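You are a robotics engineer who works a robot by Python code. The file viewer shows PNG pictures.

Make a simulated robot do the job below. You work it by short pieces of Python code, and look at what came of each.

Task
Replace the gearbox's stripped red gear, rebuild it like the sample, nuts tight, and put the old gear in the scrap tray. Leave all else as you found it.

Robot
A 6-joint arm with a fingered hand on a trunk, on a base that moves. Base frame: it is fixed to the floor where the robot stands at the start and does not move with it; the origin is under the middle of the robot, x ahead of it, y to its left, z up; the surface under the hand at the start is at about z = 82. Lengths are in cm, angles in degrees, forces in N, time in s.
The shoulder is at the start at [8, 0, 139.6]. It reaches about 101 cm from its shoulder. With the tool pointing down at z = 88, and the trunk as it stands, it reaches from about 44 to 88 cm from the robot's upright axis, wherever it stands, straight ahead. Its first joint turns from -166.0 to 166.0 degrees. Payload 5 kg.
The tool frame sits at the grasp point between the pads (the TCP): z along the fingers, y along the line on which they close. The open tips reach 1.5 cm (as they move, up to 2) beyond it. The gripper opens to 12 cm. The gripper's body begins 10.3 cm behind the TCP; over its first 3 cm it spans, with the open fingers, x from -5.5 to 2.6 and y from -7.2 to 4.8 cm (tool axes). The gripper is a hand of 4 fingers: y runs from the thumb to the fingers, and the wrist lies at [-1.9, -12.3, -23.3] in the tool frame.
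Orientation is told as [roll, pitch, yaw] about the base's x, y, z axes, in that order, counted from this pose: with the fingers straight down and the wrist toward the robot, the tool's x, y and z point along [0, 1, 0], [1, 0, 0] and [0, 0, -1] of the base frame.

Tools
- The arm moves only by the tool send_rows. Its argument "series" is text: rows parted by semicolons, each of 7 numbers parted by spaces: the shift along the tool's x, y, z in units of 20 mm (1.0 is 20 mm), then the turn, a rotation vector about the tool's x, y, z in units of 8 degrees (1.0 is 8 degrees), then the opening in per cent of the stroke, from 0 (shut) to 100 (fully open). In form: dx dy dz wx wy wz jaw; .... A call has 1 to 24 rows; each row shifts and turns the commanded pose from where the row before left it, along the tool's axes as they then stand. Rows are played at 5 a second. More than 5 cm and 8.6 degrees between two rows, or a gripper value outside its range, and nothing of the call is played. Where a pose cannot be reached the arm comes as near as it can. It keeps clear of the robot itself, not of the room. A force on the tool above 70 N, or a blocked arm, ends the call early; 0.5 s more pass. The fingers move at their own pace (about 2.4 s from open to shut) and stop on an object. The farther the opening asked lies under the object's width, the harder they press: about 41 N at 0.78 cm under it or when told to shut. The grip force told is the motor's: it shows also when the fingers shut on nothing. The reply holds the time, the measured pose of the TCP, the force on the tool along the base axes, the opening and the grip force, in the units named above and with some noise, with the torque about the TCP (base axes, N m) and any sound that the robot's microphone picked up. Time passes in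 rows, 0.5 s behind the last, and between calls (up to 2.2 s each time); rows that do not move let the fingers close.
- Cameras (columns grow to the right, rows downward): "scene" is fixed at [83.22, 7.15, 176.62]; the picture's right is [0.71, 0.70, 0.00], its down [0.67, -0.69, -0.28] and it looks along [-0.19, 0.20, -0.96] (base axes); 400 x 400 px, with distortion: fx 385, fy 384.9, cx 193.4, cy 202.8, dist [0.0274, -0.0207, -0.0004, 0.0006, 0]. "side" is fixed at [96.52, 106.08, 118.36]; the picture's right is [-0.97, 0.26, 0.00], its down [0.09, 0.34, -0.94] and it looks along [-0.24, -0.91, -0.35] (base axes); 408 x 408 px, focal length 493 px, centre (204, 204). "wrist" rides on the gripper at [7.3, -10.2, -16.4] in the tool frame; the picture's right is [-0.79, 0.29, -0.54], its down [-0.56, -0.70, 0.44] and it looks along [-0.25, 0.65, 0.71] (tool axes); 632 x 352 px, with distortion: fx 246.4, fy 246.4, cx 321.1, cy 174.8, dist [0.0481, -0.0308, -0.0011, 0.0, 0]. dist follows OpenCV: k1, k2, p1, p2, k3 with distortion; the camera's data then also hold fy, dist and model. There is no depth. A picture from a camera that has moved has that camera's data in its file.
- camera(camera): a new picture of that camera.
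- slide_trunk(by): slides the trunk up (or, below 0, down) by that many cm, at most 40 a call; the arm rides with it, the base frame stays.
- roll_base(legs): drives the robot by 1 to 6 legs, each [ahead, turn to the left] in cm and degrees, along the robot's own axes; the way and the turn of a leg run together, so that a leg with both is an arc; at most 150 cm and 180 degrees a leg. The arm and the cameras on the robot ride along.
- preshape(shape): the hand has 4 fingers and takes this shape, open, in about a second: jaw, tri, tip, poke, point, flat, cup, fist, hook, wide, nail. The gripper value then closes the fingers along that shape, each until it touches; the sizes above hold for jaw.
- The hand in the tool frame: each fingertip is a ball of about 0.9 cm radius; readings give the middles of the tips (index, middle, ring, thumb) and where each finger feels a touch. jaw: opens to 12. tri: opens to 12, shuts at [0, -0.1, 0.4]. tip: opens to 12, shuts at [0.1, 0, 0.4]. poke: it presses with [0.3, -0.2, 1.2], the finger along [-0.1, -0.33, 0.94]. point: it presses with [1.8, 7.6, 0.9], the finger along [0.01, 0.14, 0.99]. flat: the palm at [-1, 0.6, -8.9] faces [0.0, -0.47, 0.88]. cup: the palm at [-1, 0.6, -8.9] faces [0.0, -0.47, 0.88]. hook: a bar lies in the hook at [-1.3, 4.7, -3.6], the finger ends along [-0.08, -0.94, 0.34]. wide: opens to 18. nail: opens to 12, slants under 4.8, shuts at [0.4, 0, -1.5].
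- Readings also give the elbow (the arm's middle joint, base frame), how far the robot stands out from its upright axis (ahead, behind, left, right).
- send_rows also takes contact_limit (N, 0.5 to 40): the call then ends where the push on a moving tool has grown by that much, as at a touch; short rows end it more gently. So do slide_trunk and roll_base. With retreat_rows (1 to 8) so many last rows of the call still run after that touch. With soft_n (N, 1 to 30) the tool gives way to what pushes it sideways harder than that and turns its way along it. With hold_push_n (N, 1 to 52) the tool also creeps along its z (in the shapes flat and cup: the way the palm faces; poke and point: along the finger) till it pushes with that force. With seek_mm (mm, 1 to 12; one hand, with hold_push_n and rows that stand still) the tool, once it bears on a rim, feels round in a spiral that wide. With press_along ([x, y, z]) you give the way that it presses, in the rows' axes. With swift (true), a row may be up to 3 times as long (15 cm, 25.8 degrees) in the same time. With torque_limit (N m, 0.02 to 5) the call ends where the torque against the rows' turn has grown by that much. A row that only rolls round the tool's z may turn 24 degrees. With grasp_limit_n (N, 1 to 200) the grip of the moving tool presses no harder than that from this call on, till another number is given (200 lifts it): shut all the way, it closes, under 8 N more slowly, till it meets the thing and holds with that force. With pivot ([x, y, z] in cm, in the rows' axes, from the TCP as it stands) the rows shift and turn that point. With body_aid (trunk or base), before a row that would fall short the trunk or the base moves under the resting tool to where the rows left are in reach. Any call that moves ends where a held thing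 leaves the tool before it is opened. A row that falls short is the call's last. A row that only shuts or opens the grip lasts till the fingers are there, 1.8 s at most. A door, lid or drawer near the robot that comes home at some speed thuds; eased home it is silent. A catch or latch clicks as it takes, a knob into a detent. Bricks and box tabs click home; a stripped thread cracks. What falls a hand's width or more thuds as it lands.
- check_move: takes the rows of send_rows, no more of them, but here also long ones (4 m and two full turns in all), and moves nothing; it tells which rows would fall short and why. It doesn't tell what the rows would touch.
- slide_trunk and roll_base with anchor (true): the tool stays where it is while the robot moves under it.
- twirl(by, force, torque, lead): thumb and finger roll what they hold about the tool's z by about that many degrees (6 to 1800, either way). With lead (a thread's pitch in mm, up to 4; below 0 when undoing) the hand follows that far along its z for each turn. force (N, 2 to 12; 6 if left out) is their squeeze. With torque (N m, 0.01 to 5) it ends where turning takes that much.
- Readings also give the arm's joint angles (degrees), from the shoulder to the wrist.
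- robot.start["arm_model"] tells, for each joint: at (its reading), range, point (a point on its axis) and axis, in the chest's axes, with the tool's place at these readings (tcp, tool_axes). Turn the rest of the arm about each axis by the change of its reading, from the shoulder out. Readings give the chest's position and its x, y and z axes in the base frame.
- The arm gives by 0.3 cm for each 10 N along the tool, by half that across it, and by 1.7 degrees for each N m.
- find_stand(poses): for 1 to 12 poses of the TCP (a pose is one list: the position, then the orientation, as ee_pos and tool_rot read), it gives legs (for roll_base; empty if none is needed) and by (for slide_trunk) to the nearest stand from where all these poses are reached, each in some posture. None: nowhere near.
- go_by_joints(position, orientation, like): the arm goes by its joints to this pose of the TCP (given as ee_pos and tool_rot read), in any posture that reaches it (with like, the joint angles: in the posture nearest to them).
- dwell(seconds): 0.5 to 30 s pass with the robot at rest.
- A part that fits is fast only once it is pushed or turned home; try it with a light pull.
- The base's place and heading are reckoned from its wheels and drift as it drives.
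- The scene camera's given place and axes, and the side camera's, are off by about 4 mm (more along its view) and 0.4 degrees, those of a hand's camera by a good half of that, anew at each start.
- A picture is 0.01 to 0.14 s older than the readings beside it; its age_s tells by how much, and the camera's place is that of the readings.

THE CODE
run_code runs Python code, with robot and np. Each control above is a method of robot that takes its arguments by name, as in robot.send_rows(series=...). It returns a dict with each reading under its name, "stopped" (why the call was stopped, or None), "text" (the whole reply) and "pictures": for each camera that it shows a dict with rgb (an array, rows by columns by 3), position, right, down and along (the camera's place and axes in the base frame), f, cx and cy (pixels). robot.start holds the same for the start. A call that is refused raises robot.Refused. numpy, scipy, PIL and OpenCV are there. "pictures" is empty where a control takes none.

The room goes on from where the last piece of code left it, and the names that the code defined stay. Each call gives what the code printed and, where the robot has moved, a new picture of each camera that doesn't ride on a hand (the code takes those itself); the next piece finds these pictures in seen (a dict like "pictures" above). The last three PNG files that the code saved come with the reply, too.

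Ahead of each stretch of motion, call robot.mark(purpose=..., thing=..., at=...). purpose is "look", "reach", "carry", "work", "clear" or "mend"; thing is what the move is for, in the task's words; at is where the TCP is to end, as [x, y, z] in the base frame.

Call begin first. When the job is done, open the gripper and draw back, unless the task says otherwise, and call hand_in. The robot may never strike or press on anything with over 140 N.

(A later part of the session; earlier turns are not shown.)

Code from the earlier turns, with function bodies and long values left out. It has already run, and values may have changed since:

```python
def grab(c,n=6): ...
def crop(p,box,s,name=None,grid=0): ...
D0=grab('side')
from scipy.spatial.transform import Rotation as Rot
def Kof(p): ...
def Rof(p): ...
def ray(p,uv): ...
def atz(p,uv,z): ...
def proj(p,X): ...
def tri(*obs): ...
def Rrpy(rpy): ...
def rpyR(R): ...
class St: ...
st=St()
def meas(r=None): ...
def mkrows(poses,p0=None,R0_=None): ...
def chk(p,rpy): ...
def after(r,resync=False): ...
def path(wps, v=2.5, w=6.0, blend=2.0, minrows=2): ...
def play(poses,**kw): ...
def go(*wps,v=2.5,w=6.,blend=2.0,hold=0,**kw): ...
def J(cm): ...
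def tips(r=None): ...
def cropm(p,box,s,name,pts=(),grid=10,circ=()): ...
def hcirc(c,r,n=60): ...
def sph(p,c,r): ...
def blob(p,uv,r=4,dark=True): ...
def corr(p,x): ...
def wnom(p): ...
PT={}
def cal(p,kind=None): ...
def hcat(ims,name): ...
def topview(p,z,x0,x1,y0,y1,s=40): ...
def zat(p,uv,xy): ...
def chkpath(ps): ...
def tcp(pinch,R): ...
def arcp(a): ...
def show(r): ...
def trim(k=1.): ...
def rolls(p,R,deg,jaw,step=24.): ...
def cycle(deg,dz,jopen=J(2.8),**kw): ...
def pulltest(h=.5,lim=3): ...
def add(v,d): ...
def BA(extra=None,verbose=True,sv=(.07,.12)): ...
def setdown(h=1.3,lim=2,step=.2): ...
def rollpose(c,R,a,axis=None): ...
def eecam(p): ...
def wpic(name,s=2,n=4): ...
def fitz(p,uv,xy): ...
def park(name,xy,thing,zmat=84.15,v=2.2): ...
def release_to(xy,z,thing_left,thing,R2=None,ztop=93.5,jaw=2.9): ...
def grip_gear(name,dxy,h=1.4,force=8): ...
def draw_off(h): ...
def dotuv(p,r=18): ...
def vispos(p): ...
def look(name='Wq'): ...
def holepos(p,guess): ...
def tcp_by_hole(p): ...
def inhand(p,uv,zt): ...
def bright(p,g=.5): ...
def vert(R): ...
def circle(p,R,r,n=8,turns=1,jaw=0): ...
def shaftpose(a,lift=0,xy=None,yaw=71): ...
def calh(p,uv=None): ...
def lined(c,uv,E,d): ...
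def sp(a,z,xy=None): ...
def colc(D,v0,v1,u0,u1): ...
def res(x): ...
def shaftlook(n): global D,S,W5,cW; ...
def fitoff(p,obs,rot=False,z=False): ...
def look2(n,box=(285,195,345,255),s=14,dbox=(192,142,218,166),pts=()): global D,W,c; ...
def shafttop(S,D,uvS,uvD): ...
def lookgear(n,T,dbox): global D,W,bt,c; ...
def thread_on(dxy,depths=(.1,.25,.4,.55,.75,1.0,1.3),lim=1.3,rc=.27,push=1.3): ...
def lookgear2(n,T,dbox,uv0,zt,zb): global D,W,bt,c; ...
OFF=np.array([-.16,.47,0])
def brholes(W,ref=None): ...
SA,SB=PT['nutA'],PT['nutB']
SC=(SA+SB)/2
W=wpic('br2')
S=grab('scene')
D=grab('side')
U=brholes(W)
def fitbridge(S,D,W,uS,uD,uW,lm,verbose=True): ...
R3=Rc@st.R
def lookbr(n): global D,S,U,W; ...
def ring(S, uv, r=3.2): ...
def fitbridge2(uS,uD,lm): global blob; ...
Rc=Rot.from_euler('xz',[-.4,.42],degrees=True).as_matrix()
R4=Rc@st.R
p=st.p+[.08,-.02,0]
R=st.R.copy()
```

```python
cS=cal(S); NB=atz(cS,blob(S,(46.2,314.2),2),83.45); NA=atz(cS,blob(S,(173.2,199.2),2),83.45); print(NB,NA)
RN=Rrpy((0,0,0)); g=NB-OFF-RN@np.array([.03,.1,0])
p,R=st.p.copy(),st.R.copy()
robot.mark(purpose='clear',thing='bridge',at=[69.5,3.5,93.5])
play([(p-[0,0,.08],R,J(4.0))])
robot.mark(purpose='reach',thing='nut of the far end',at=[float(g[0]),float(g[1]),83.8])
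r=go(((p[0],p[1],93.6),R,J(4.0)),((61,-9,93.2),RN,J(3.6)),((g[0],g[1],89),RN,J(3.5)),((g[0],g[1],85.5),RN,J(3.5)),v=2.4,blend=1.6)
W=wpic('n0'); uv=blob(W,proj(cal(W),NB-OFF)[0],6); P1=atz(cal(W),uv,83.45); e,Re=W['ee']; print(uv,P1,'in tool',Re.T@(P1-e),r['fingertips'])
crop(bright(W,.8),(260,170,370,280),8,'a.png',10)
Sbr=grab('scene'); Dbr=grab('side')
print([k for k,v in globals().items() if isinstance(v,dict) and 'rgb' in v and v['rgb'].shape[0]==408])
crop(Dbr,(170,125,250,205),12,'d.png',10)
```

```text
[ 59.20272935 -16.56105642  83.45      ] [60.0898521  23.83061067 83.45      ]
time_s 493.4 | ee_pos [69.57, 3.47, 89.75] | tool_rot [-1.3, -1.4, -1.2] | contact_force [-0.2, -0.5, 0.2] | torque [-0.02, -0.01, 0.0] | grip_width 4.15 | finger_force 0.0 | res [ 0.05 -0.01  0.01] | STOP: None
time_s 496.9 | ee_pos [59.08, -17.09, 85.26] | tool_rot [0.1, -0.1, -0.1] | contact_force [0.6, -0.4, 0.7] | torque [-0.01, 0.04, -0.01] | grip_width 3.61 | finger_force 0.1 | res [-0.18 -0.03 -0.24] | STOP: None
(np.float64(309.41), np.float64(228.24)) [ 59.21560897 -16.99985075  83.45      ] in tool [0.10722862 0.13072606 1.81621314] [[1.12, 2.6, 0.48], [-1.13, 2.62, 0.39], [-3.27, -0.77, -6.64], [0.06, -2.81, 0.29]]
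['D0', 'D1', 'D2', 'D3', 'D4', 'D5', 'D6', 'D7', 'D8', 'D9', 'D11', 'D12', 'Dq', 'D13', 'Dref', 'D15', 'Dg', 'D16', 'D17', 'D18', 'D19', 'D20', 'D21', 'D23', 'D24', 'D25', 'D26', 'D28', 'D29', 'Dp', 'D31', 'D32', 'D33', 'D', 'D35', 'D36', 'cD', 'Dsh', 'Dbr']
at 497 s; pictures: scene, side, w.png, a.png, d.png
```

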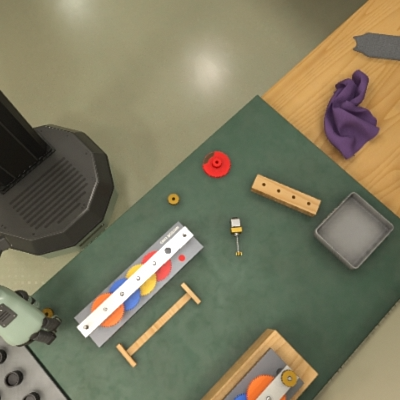

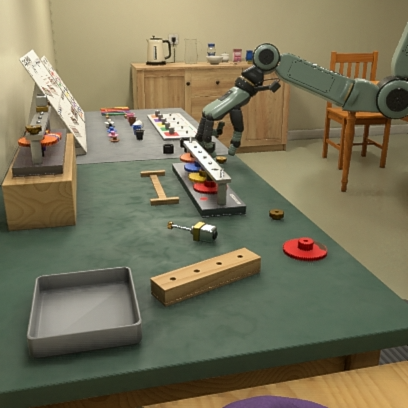

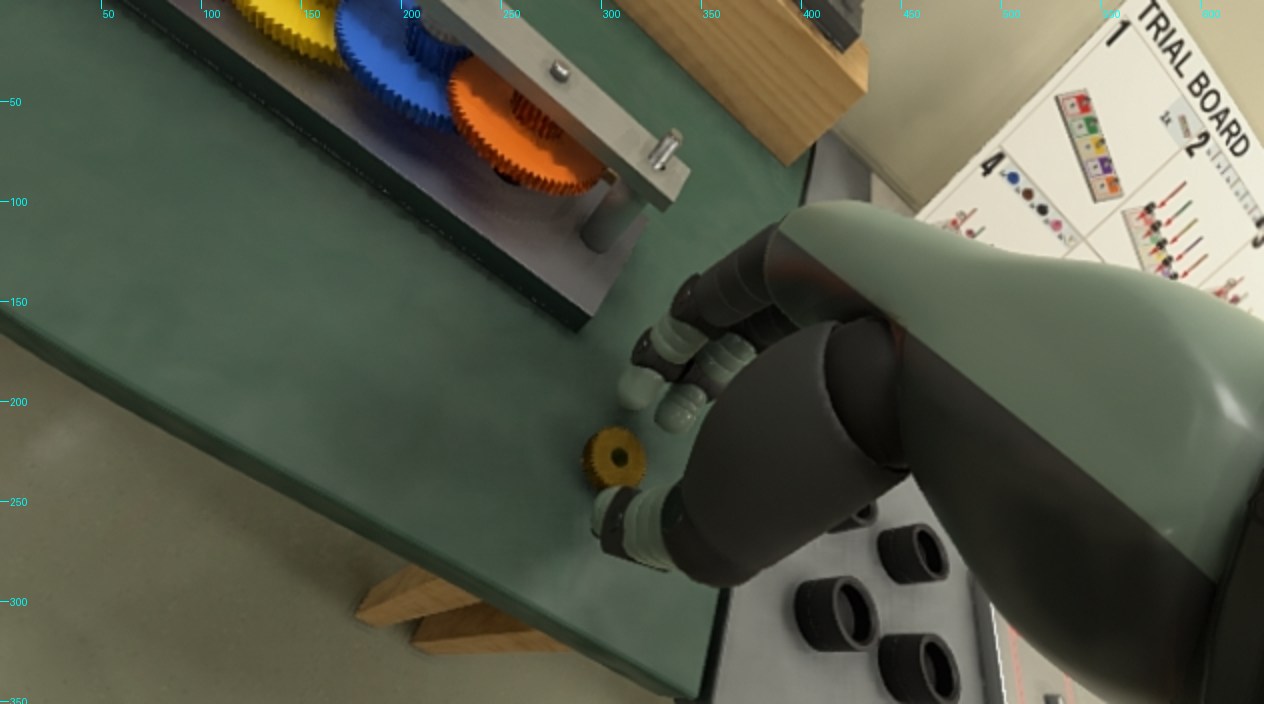

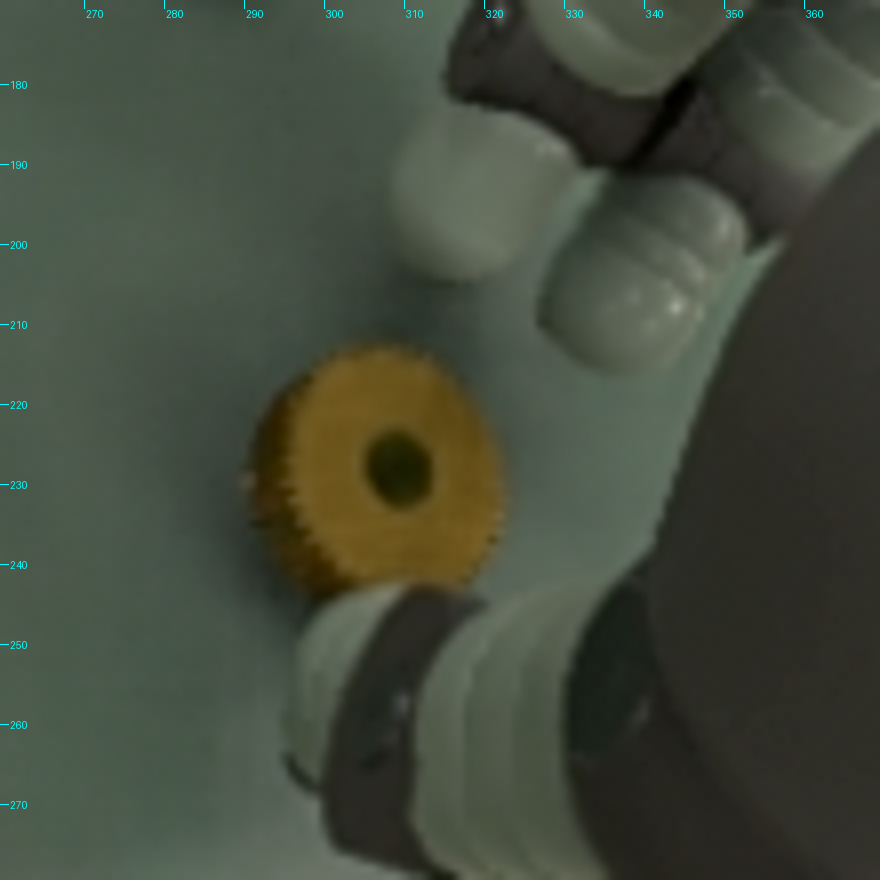

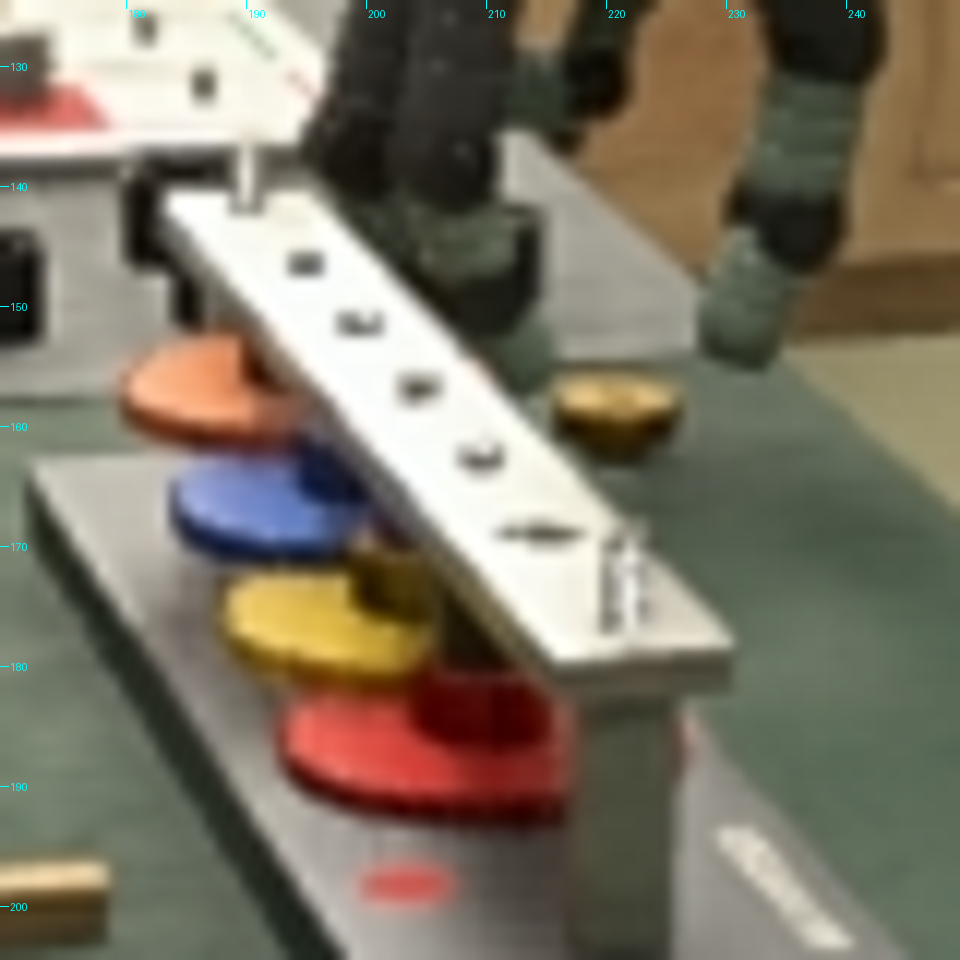

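```python
hcat([crop(D0,(172,128,242,200),9,None,10),crop(Dbr,(172,128,242,200),9,None,10)],'d.png')
```

```text
at 497 s; pictures: d.png
```

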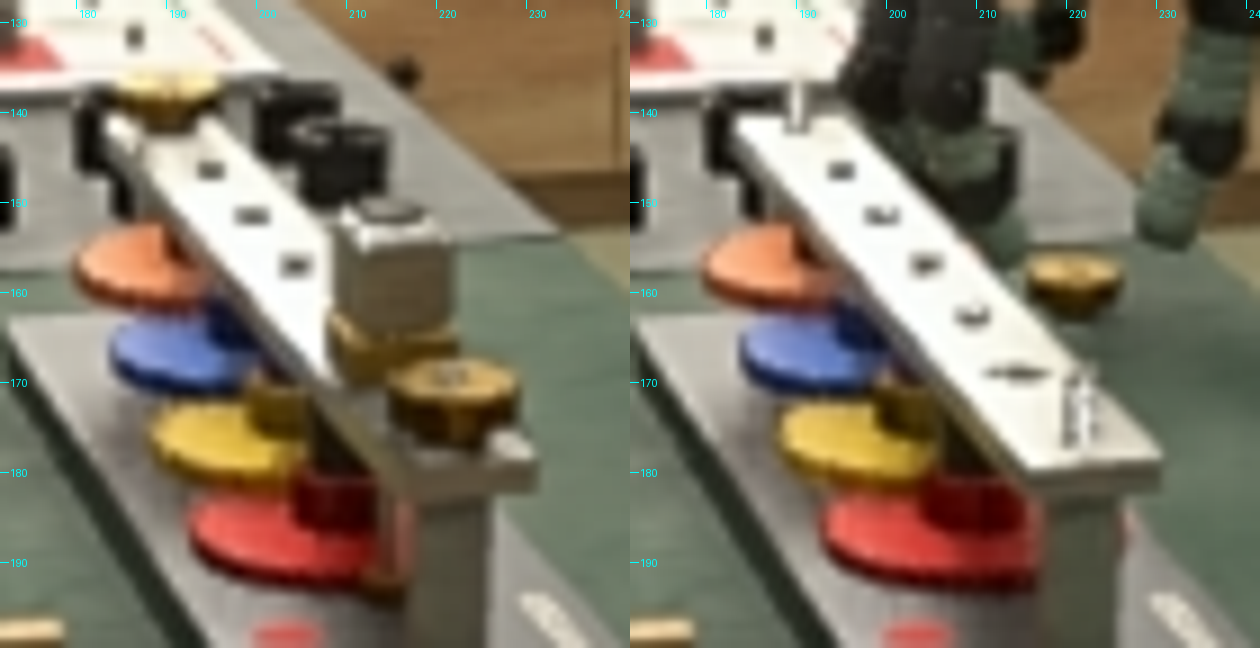

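```python
def grip_nut(dxy,h):
    p=st.p+[dxy[0],dxy[1],0]; R=RN
    r=play([(p-[0,0,z],R,J(3.5) if z<.7 else J(3.15)) for z in (.3,.65,h-.5,h-.3,h-.15,h)],contact_limit=2)
    if r['stopped']: st.p=np.r_[p[:2],st.p[2]+.03]; st.R=R
    assert meas()[0][2]<84.0
    p=st.p.copy(); r=play([(p,R,0)]*3,grasp_limit_n=8); print(r['fingertips']); return r
r=grip_nut((0,.03),1.55)
W=wpic('n1'); crop(bright(W,.8),(280,185,360,265),10,'b.png',10)
zt=meas()[0][2]-83.45; uvb=blob(W,(319,222),5); bore_t=inhand(W,uvb,.3); print(zt,uvb,bore_t)
assert np.linalg.norm(np.array(uvb)-(319,222))<3
p=st.p.copy(); q=np.r_[(SB-OFF-RN@bore_t)[:2],93.2]
robot.mark(purpose='carry',thing='nut of the far end',at=[float(q[0]),float(q[1]),91.8])
r=go((p+[0,0,1.2],RN,0),(p+[1.5,1,8.5],RN,0),((q[0]-3.5,q[1]-2,94.2),RN,0),((q[0],q[1],94.1),RN,0),(q,RN,0),v=2.0,blend=1.3)
W=wpic('n2'); D=grab('side'); crop(bright(W,.8),(250,170,380,290),7,'a.png',10); crop(D,(175,118,205,148),30,'d.png',5)
```

```text
time_s 498.6 | ee_pos [59.19, -17.02, 83.89] | tool_rot [0.0, -0.1, -0.1] | contact_force [-0.4, -0.8, -0.2] | torque [0.0, 0.0, 0.0] | grip_width 3.09 | finger_force 0.2 | res [-0.07  0.01 -0.06] | STOP: None
time_s 500.3 | ee_pos [59.14, -16.98, 83.83] | tool_rot [0.0, -0.1, -0.1] | contact_force [0.0, -0.4, -0.7] | mean force [0.14, -0.01, 0.01] | torque [-0.01, 0.0, 0.01] | grip_width 1.92 | finger_force 7.0 | touch [[0.83, 1.23, 0.52], [-0.76, 1.1, 0.46], None, [0.17, -1.37, 0.35]] | res [-0.12  0.05 -0.12] | STOP: None
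[[1.08, 1.82, 0.48], [-1.14, 1.82, 0.5], [-3.28, -0.76, -7.44], [-0.03, -2.03, 0.45]]
0.37999999999999545 (np.float64(318.44), np.float64(224.07)) [0.10492643 0.0248447  0.3       ]
time_s 503.2 | ee_pos [69.14, -11.3, 93.25] | tool_rot [0.0, -0.1, -0.1] | contact_force [-0.1, 0.6, -0.1] | torque [0.01, -0.01, 0.0] | grip_width 1.93 | finger_force 8.2 | touch [[0.81, 1.34, 0.46], [-0.87, 1.01, 0.37], None, [0.21, -1.32, 0.29]] | res [ 0.06 -0.16  0.05] | STOP: None
at 503 s; pictures: scene, side, w.png, a.png, d.png
```

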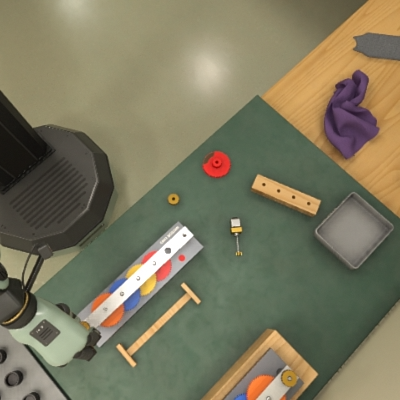

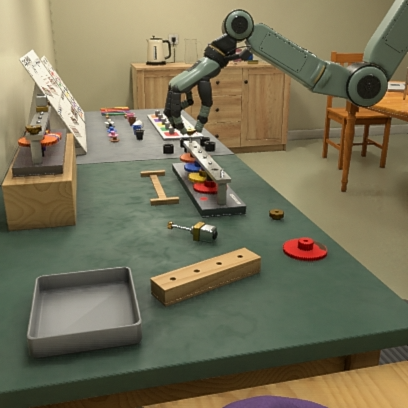

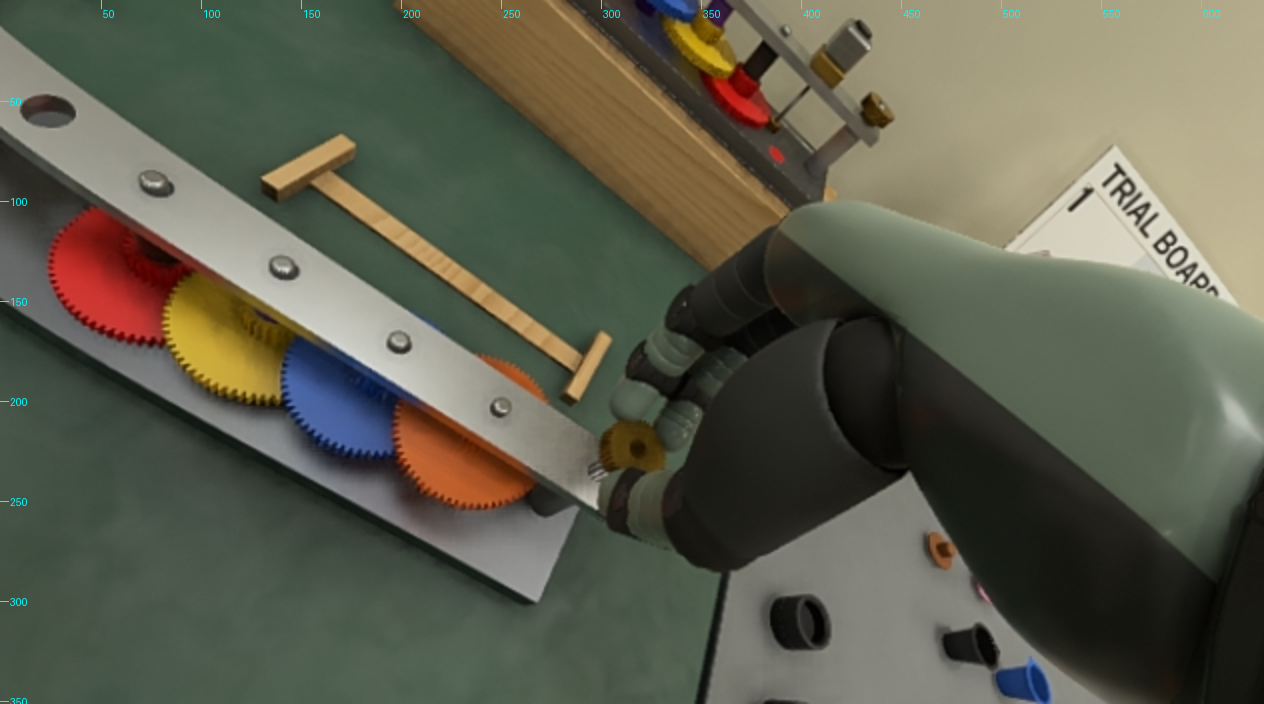

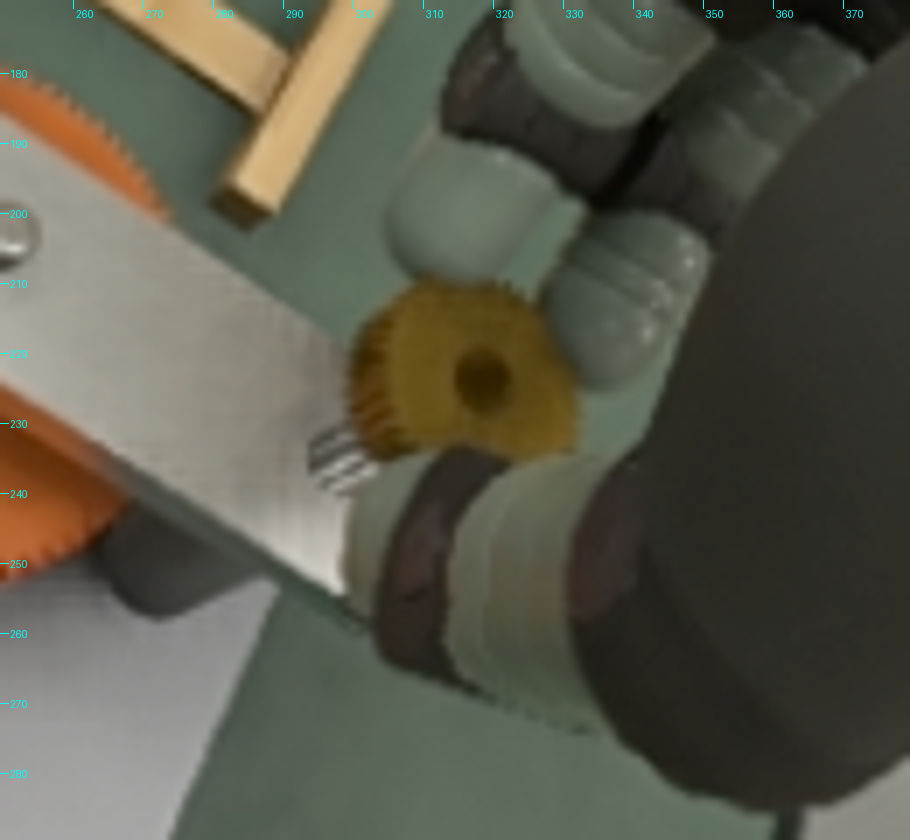

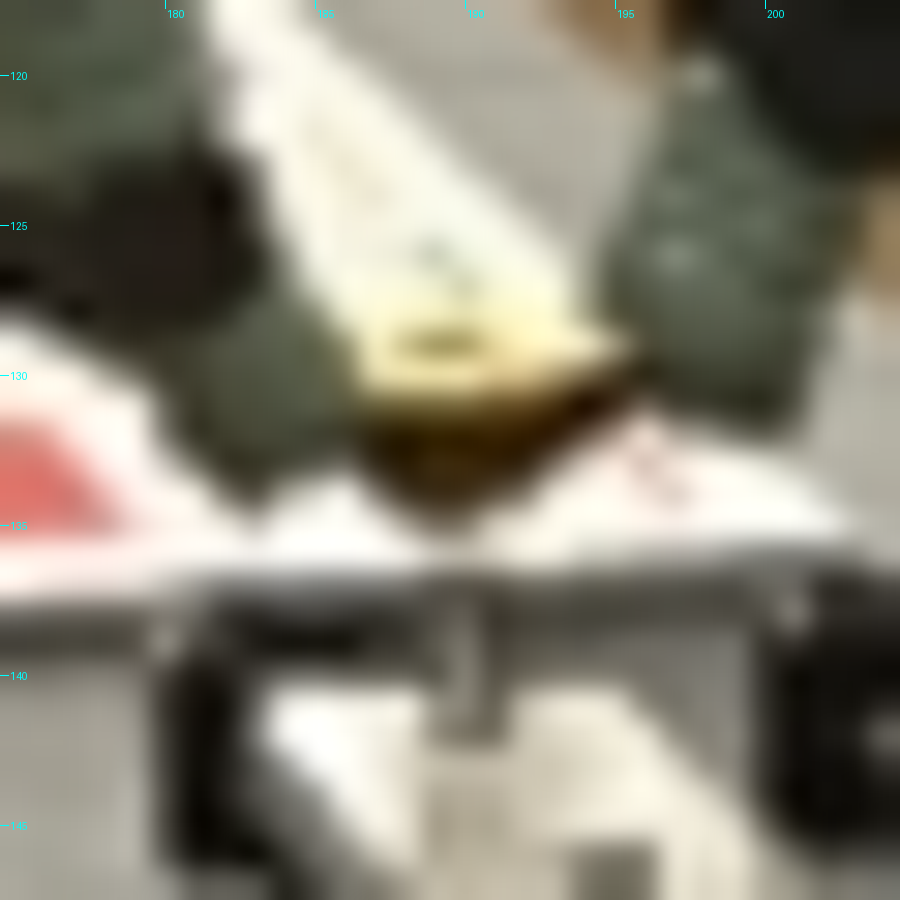

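```python
ub=(SA-SB); ub[2]=0; ub/=np.linalg.norm(ub)
LM={k:np.r_[(SC+ub*s)[:2],90.08] for k,s in dict(R=5.07,Y=.27,B=-4.53,O=-9.33).items()}
cropm(cal(W)|{'rgb':W['rgb'],'position':cal(W)['position']+OFF},(120,110,330,260),5,'a.png',pts=list(LM.values())+[SB,SB-[0,0,1.4]],grid=10)
x,c=fitoff(W,[(LM['O'],(251.0,202.8)),(LM['B'],(199.8,170.0)),(LM['Y'],(141.3,132.0)),(SB-[0,0,1.4],(296.9,235.9)),(PT['c3']*0+np.array([64.44,-12.43,84]),(268.5,301.5))])
e,Re=W['ee']; bt=inhand(W,blob(W,(318.4,224),5),.33); B=e+x[:3]+Re@bt; print(bt,B,(SB-B).round(2),proj(cal(D),B))
```

```text
off [-0.03  0.51  0.01  0.  ] res [-0.   0.  -0.4 -0.2 -0.7  0.2  1.1 -0.2  0.6 -0.2  0.2  0.1]
[0.08096237 0.05725101 0.33      ] [ 69.12607167 -10.67086242  92.91363683] [-0.18  0.1  -1.83] [[189.27685999 129.06887986]]
at 503 s; pictures: a.png
```

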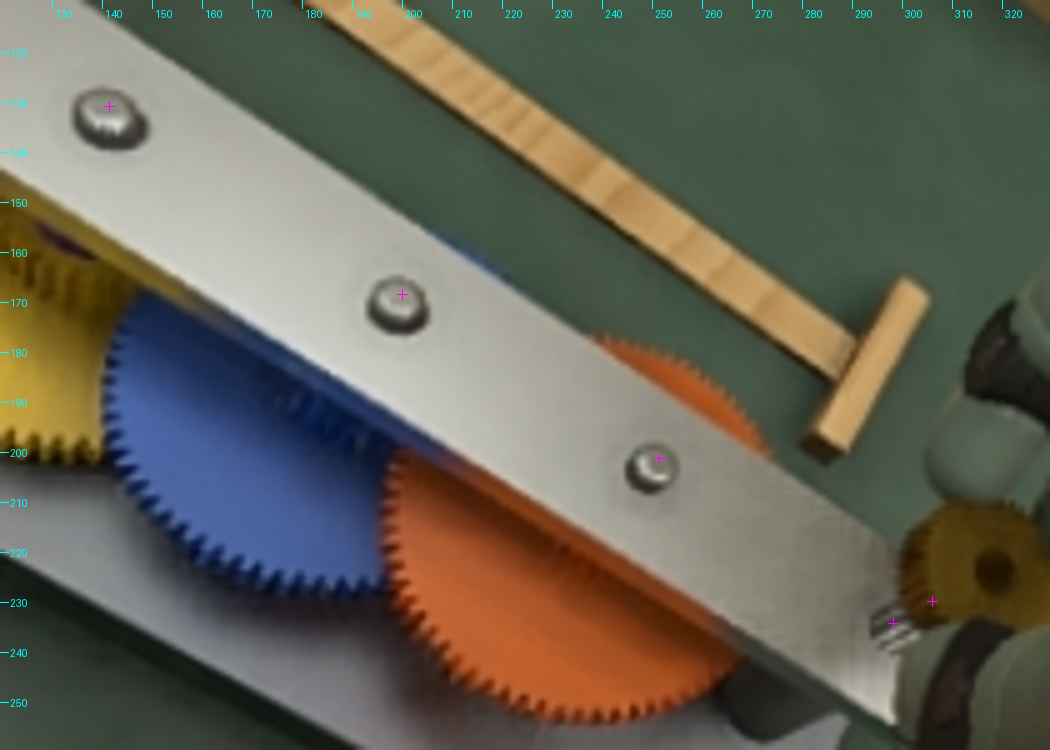

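```python
p=st.p+[-.16,.06,0]; R=RN
r=play([(p-[0,0,z],R,0) for z in (.1,.25,.4,.55,.7,.9,1.1,1.3,1.45,1.6,1.75)],contact_limit=1.5)
def looknut(n,dbox):
    global W,D
    W=wpic(n); D=grab('side'); crop(bright(W,.8),(270,180,370,270),10,'a.png',10); crop(D,dbox,30,'d.png',5)
looknut('n3',(175,118,205,148))
```

```text
time_s 505.4 | ee_pos [69.06, -10.95, 91.96] | tool_rot [0.0, 0.0, -0.1] | contact_force [0.0, 1.7, -3.1] | torque [0.02, -0.01, -0.02] | grip_width 1.82 | finger_force 7.9 | touch [[0.84, 1.26, 0.56], [-0.92, 1.17, 0.49], None, [0.12, -1.26, 0.43]] | res [0. 0. 0.] | STOP: stopped in row 9: the force on the tool changed by as much as was asked; the commanded pose now lies on the row's line, as far along as the tool got
at 505 s; pictures: scene, side, w.png, a.png, d.png
```

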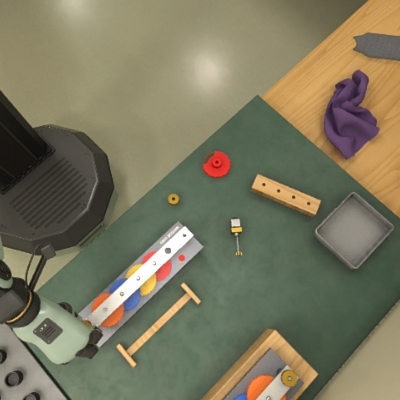

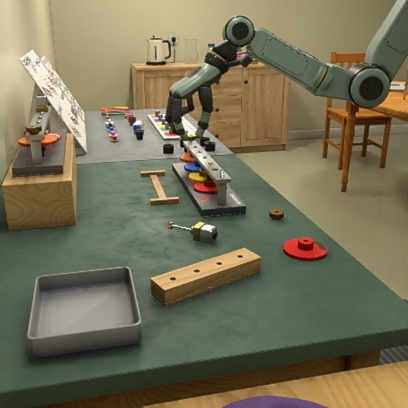

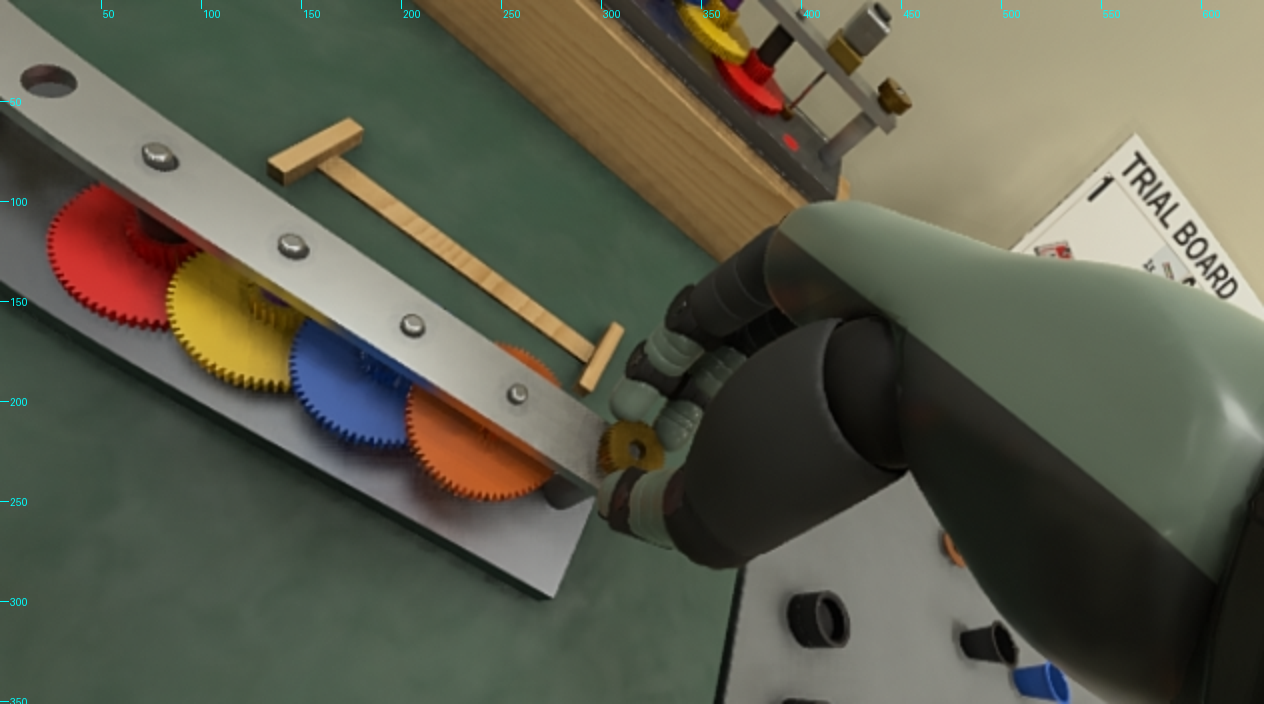

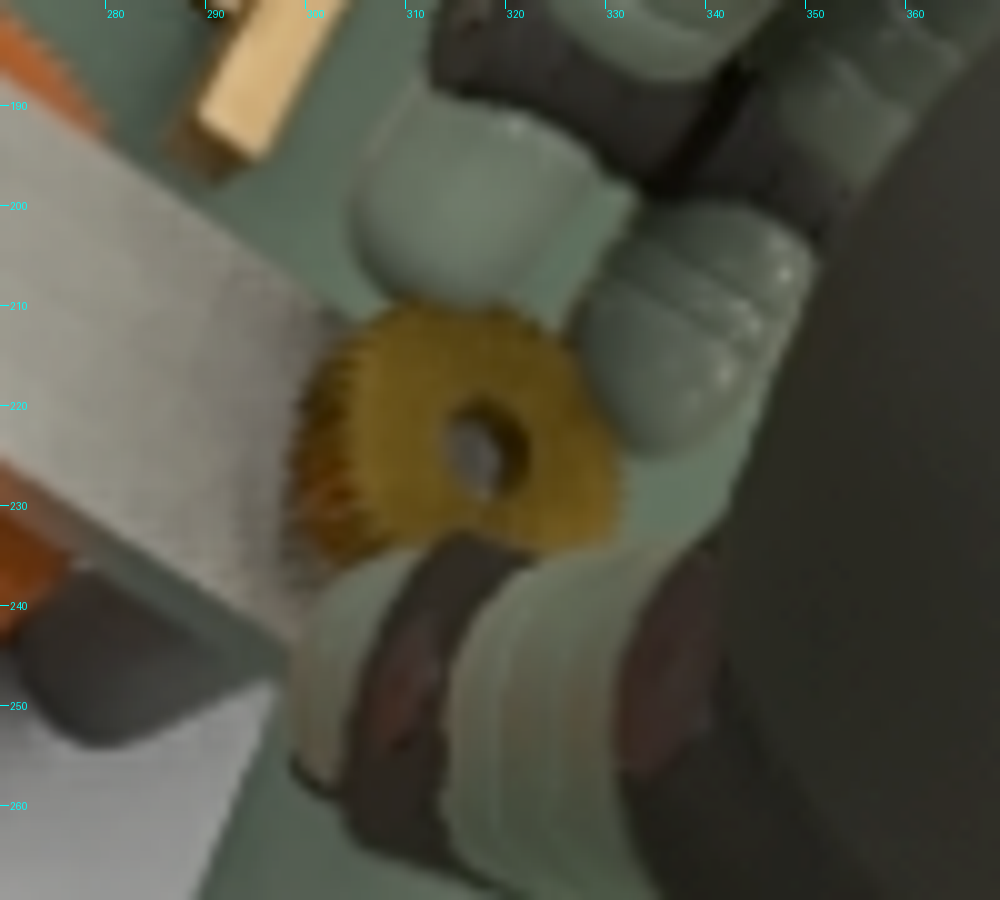

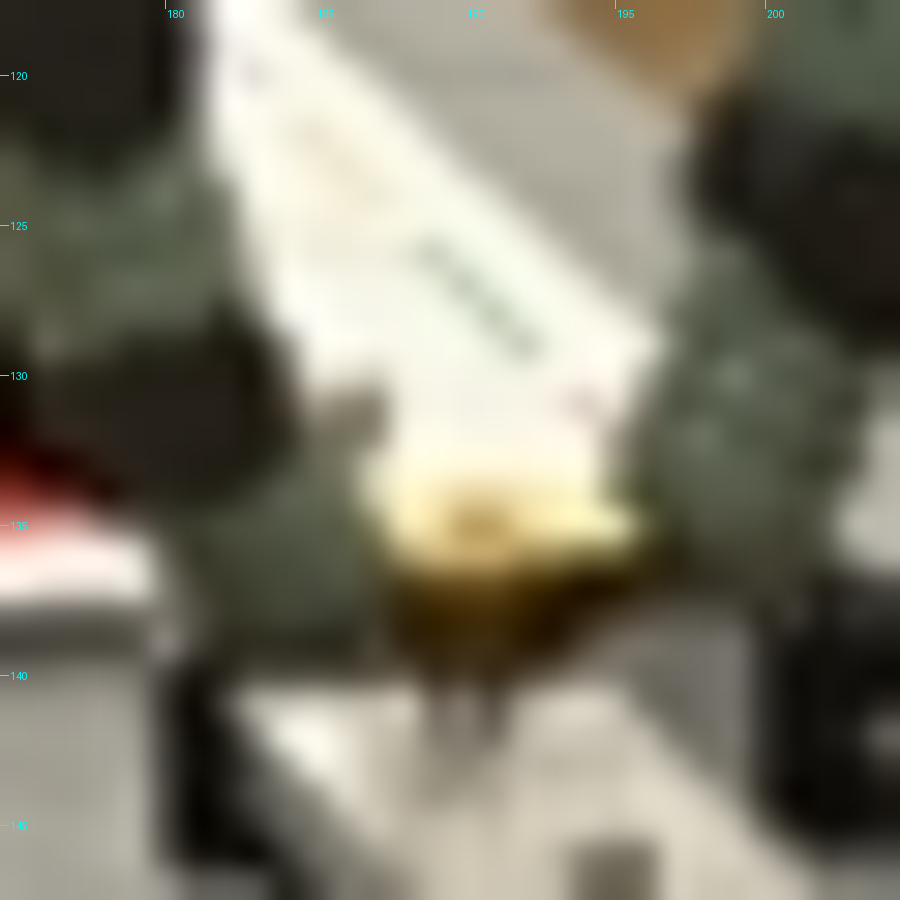

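```python
p=st.p+[0,.03,-.13]; R=RN; st.R=RN.copy()
print(chkpath([(p,R,0)]+rolls(p,R,95,0,23.9)+rolls(p,Rrpy((0,0,-95)),-190,0,23.9)))
robot.mark(purpose='work',thing='nut of the far end',at=[float(p[0]),float(p[1]),91.3])
r=play([(p,R,0)]+rolls(p,R,95,0,23.9),torque_limit=.1,grasp_limit_n=10)
looknut('n4',(175,118,205,148)); print(r['fingertips'])
```

```text
every row is in reach
time_s 507.2 | ee_pos [68.89, -10.92, 91.93] | tool_rot [0.7, -0.4, -95.6] | contact_force [-1.3, 1.8, -1.7] | torque [-0.01, 0.01, 0.03] | grip_width 1.69 | finger_force 10.1 | touch [[0.82, 1.21, 0.47], [-0.78, 1.15, 0.47], None, [0.17, -1.43, 0.47]] | res [-0.17  0.    0.1 ] | STOP: None
[[1.12, 1.65, 0.56], [-1.15, 1.72, 0.52], [-3.35, -0.51, -7.85], [-0.02, -2.13, 0.42]]
at 507 s; pictures: scene, side, w.png, a.png, d.png
```

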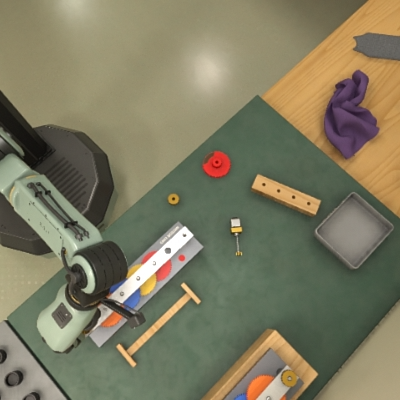

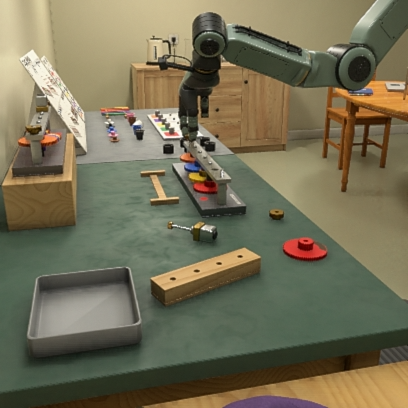

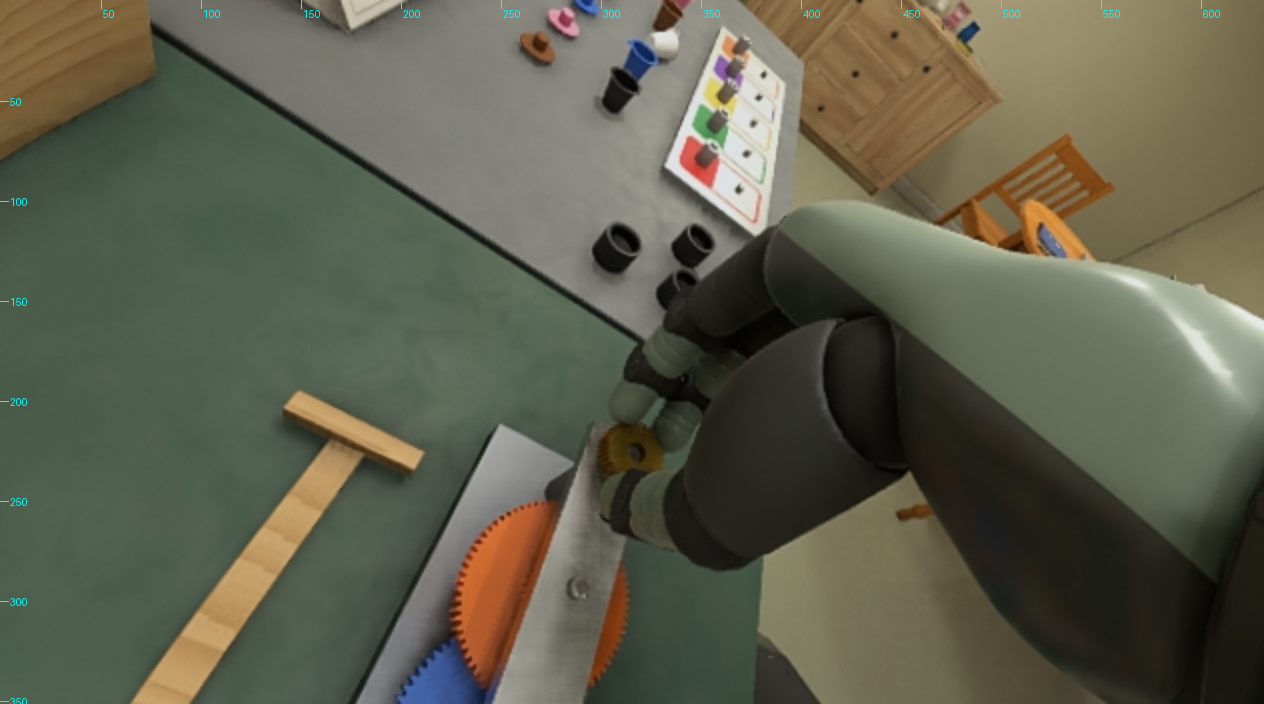

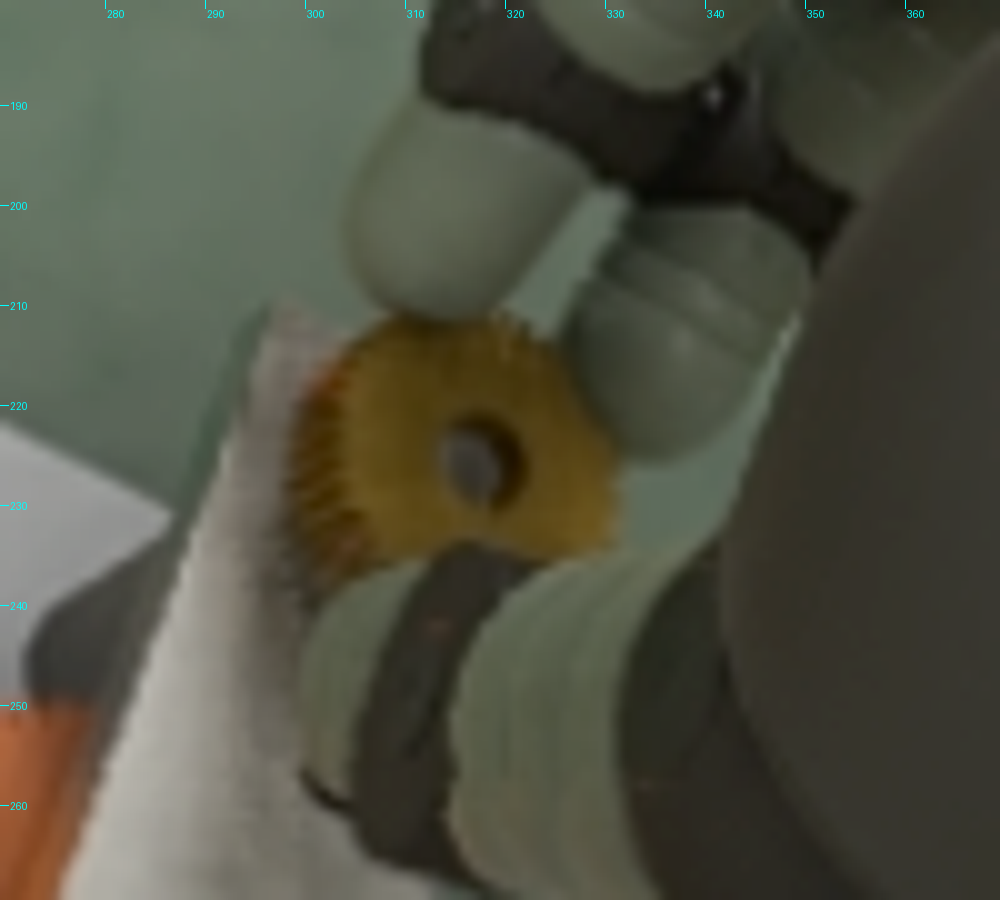

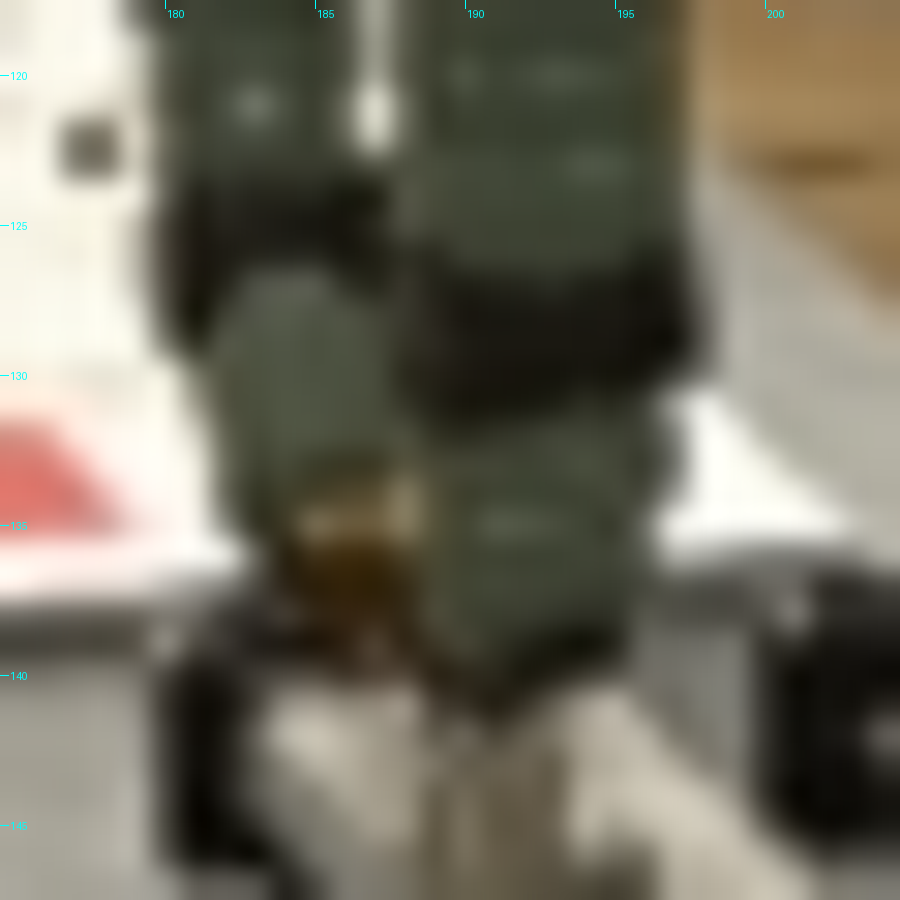

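```python
def strokes(n,zmin,deg=190,lim=.1,dz0=-.066):
    for k in range(n):
        dz=max(dz0 if k==0 else -.066,zmin-st.p[2])
        r=cycle(deg,dz,jopen=J(3.5),torque_limit=lim)
        if r['stopped']: break
    return r
st.p[:2]+=0
r=strokes(3,91.3,dz0=-.22)
looknut('n5',(175,118,205,148)); print(r['fingertips'])
```

```text
time_s 515.1 | ee_pos [68.93, -10.99, 91.67] | tool_rot [0.4, -0.5, -95.3] | contact_force [2.4, 2.7, -0.6] | torque [0.03, 0.01, 0.05] | grip_width 1.91 | finger_force 9.7 | touch [[0.69, 1.16, 0.41], [-0.71, 1.12, 0.42], None, [0.13, -1.26, 0.33]] | res [-0.13 -0.07  0.06] | STOP: None
time_s 523.3 | ee_pos [68.84, -10.94, 91.68] | tool_rot [0.6, -0.4, -95.2] | contact_force [0.7, 3.1, 0.8] | torque [0.03, -0.01, 0.05] | grip_width 2.06 | finger_force 9.9 | touch [[0.66, 1.16, 0.43], [-0.64, 1.19, 0.34], None, [0.14, -1.24, 0.29]] | res [-0.22 -0.02  0.14] | STOP: None
time_s 530.7 | ee_pos [68.95, -11.07, 91.6] | tool_rot [0.4, -0.5, -95.6] | contact_force [4.6, 1.9, 0.0] | torque [0.01, 0.0, 0.03] | grip_width 1.79 | finger_force 9.8 | touch [[0.85, 1.13, 0.59], [-0.82, 1.02, 0.43], None, [-0.03, -1.39, 0.23]] | res [-0.11 -0.15  0.12] | STOP: None
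[[1.21, 1.61, 0.56], [-1.19, 1.67, 0.43], [-3.27, -0.49, -7.75], [0.0, -2.16, 0.31]]
at 531 s; pictures: scene, side, w.png, a.png, d.png
```

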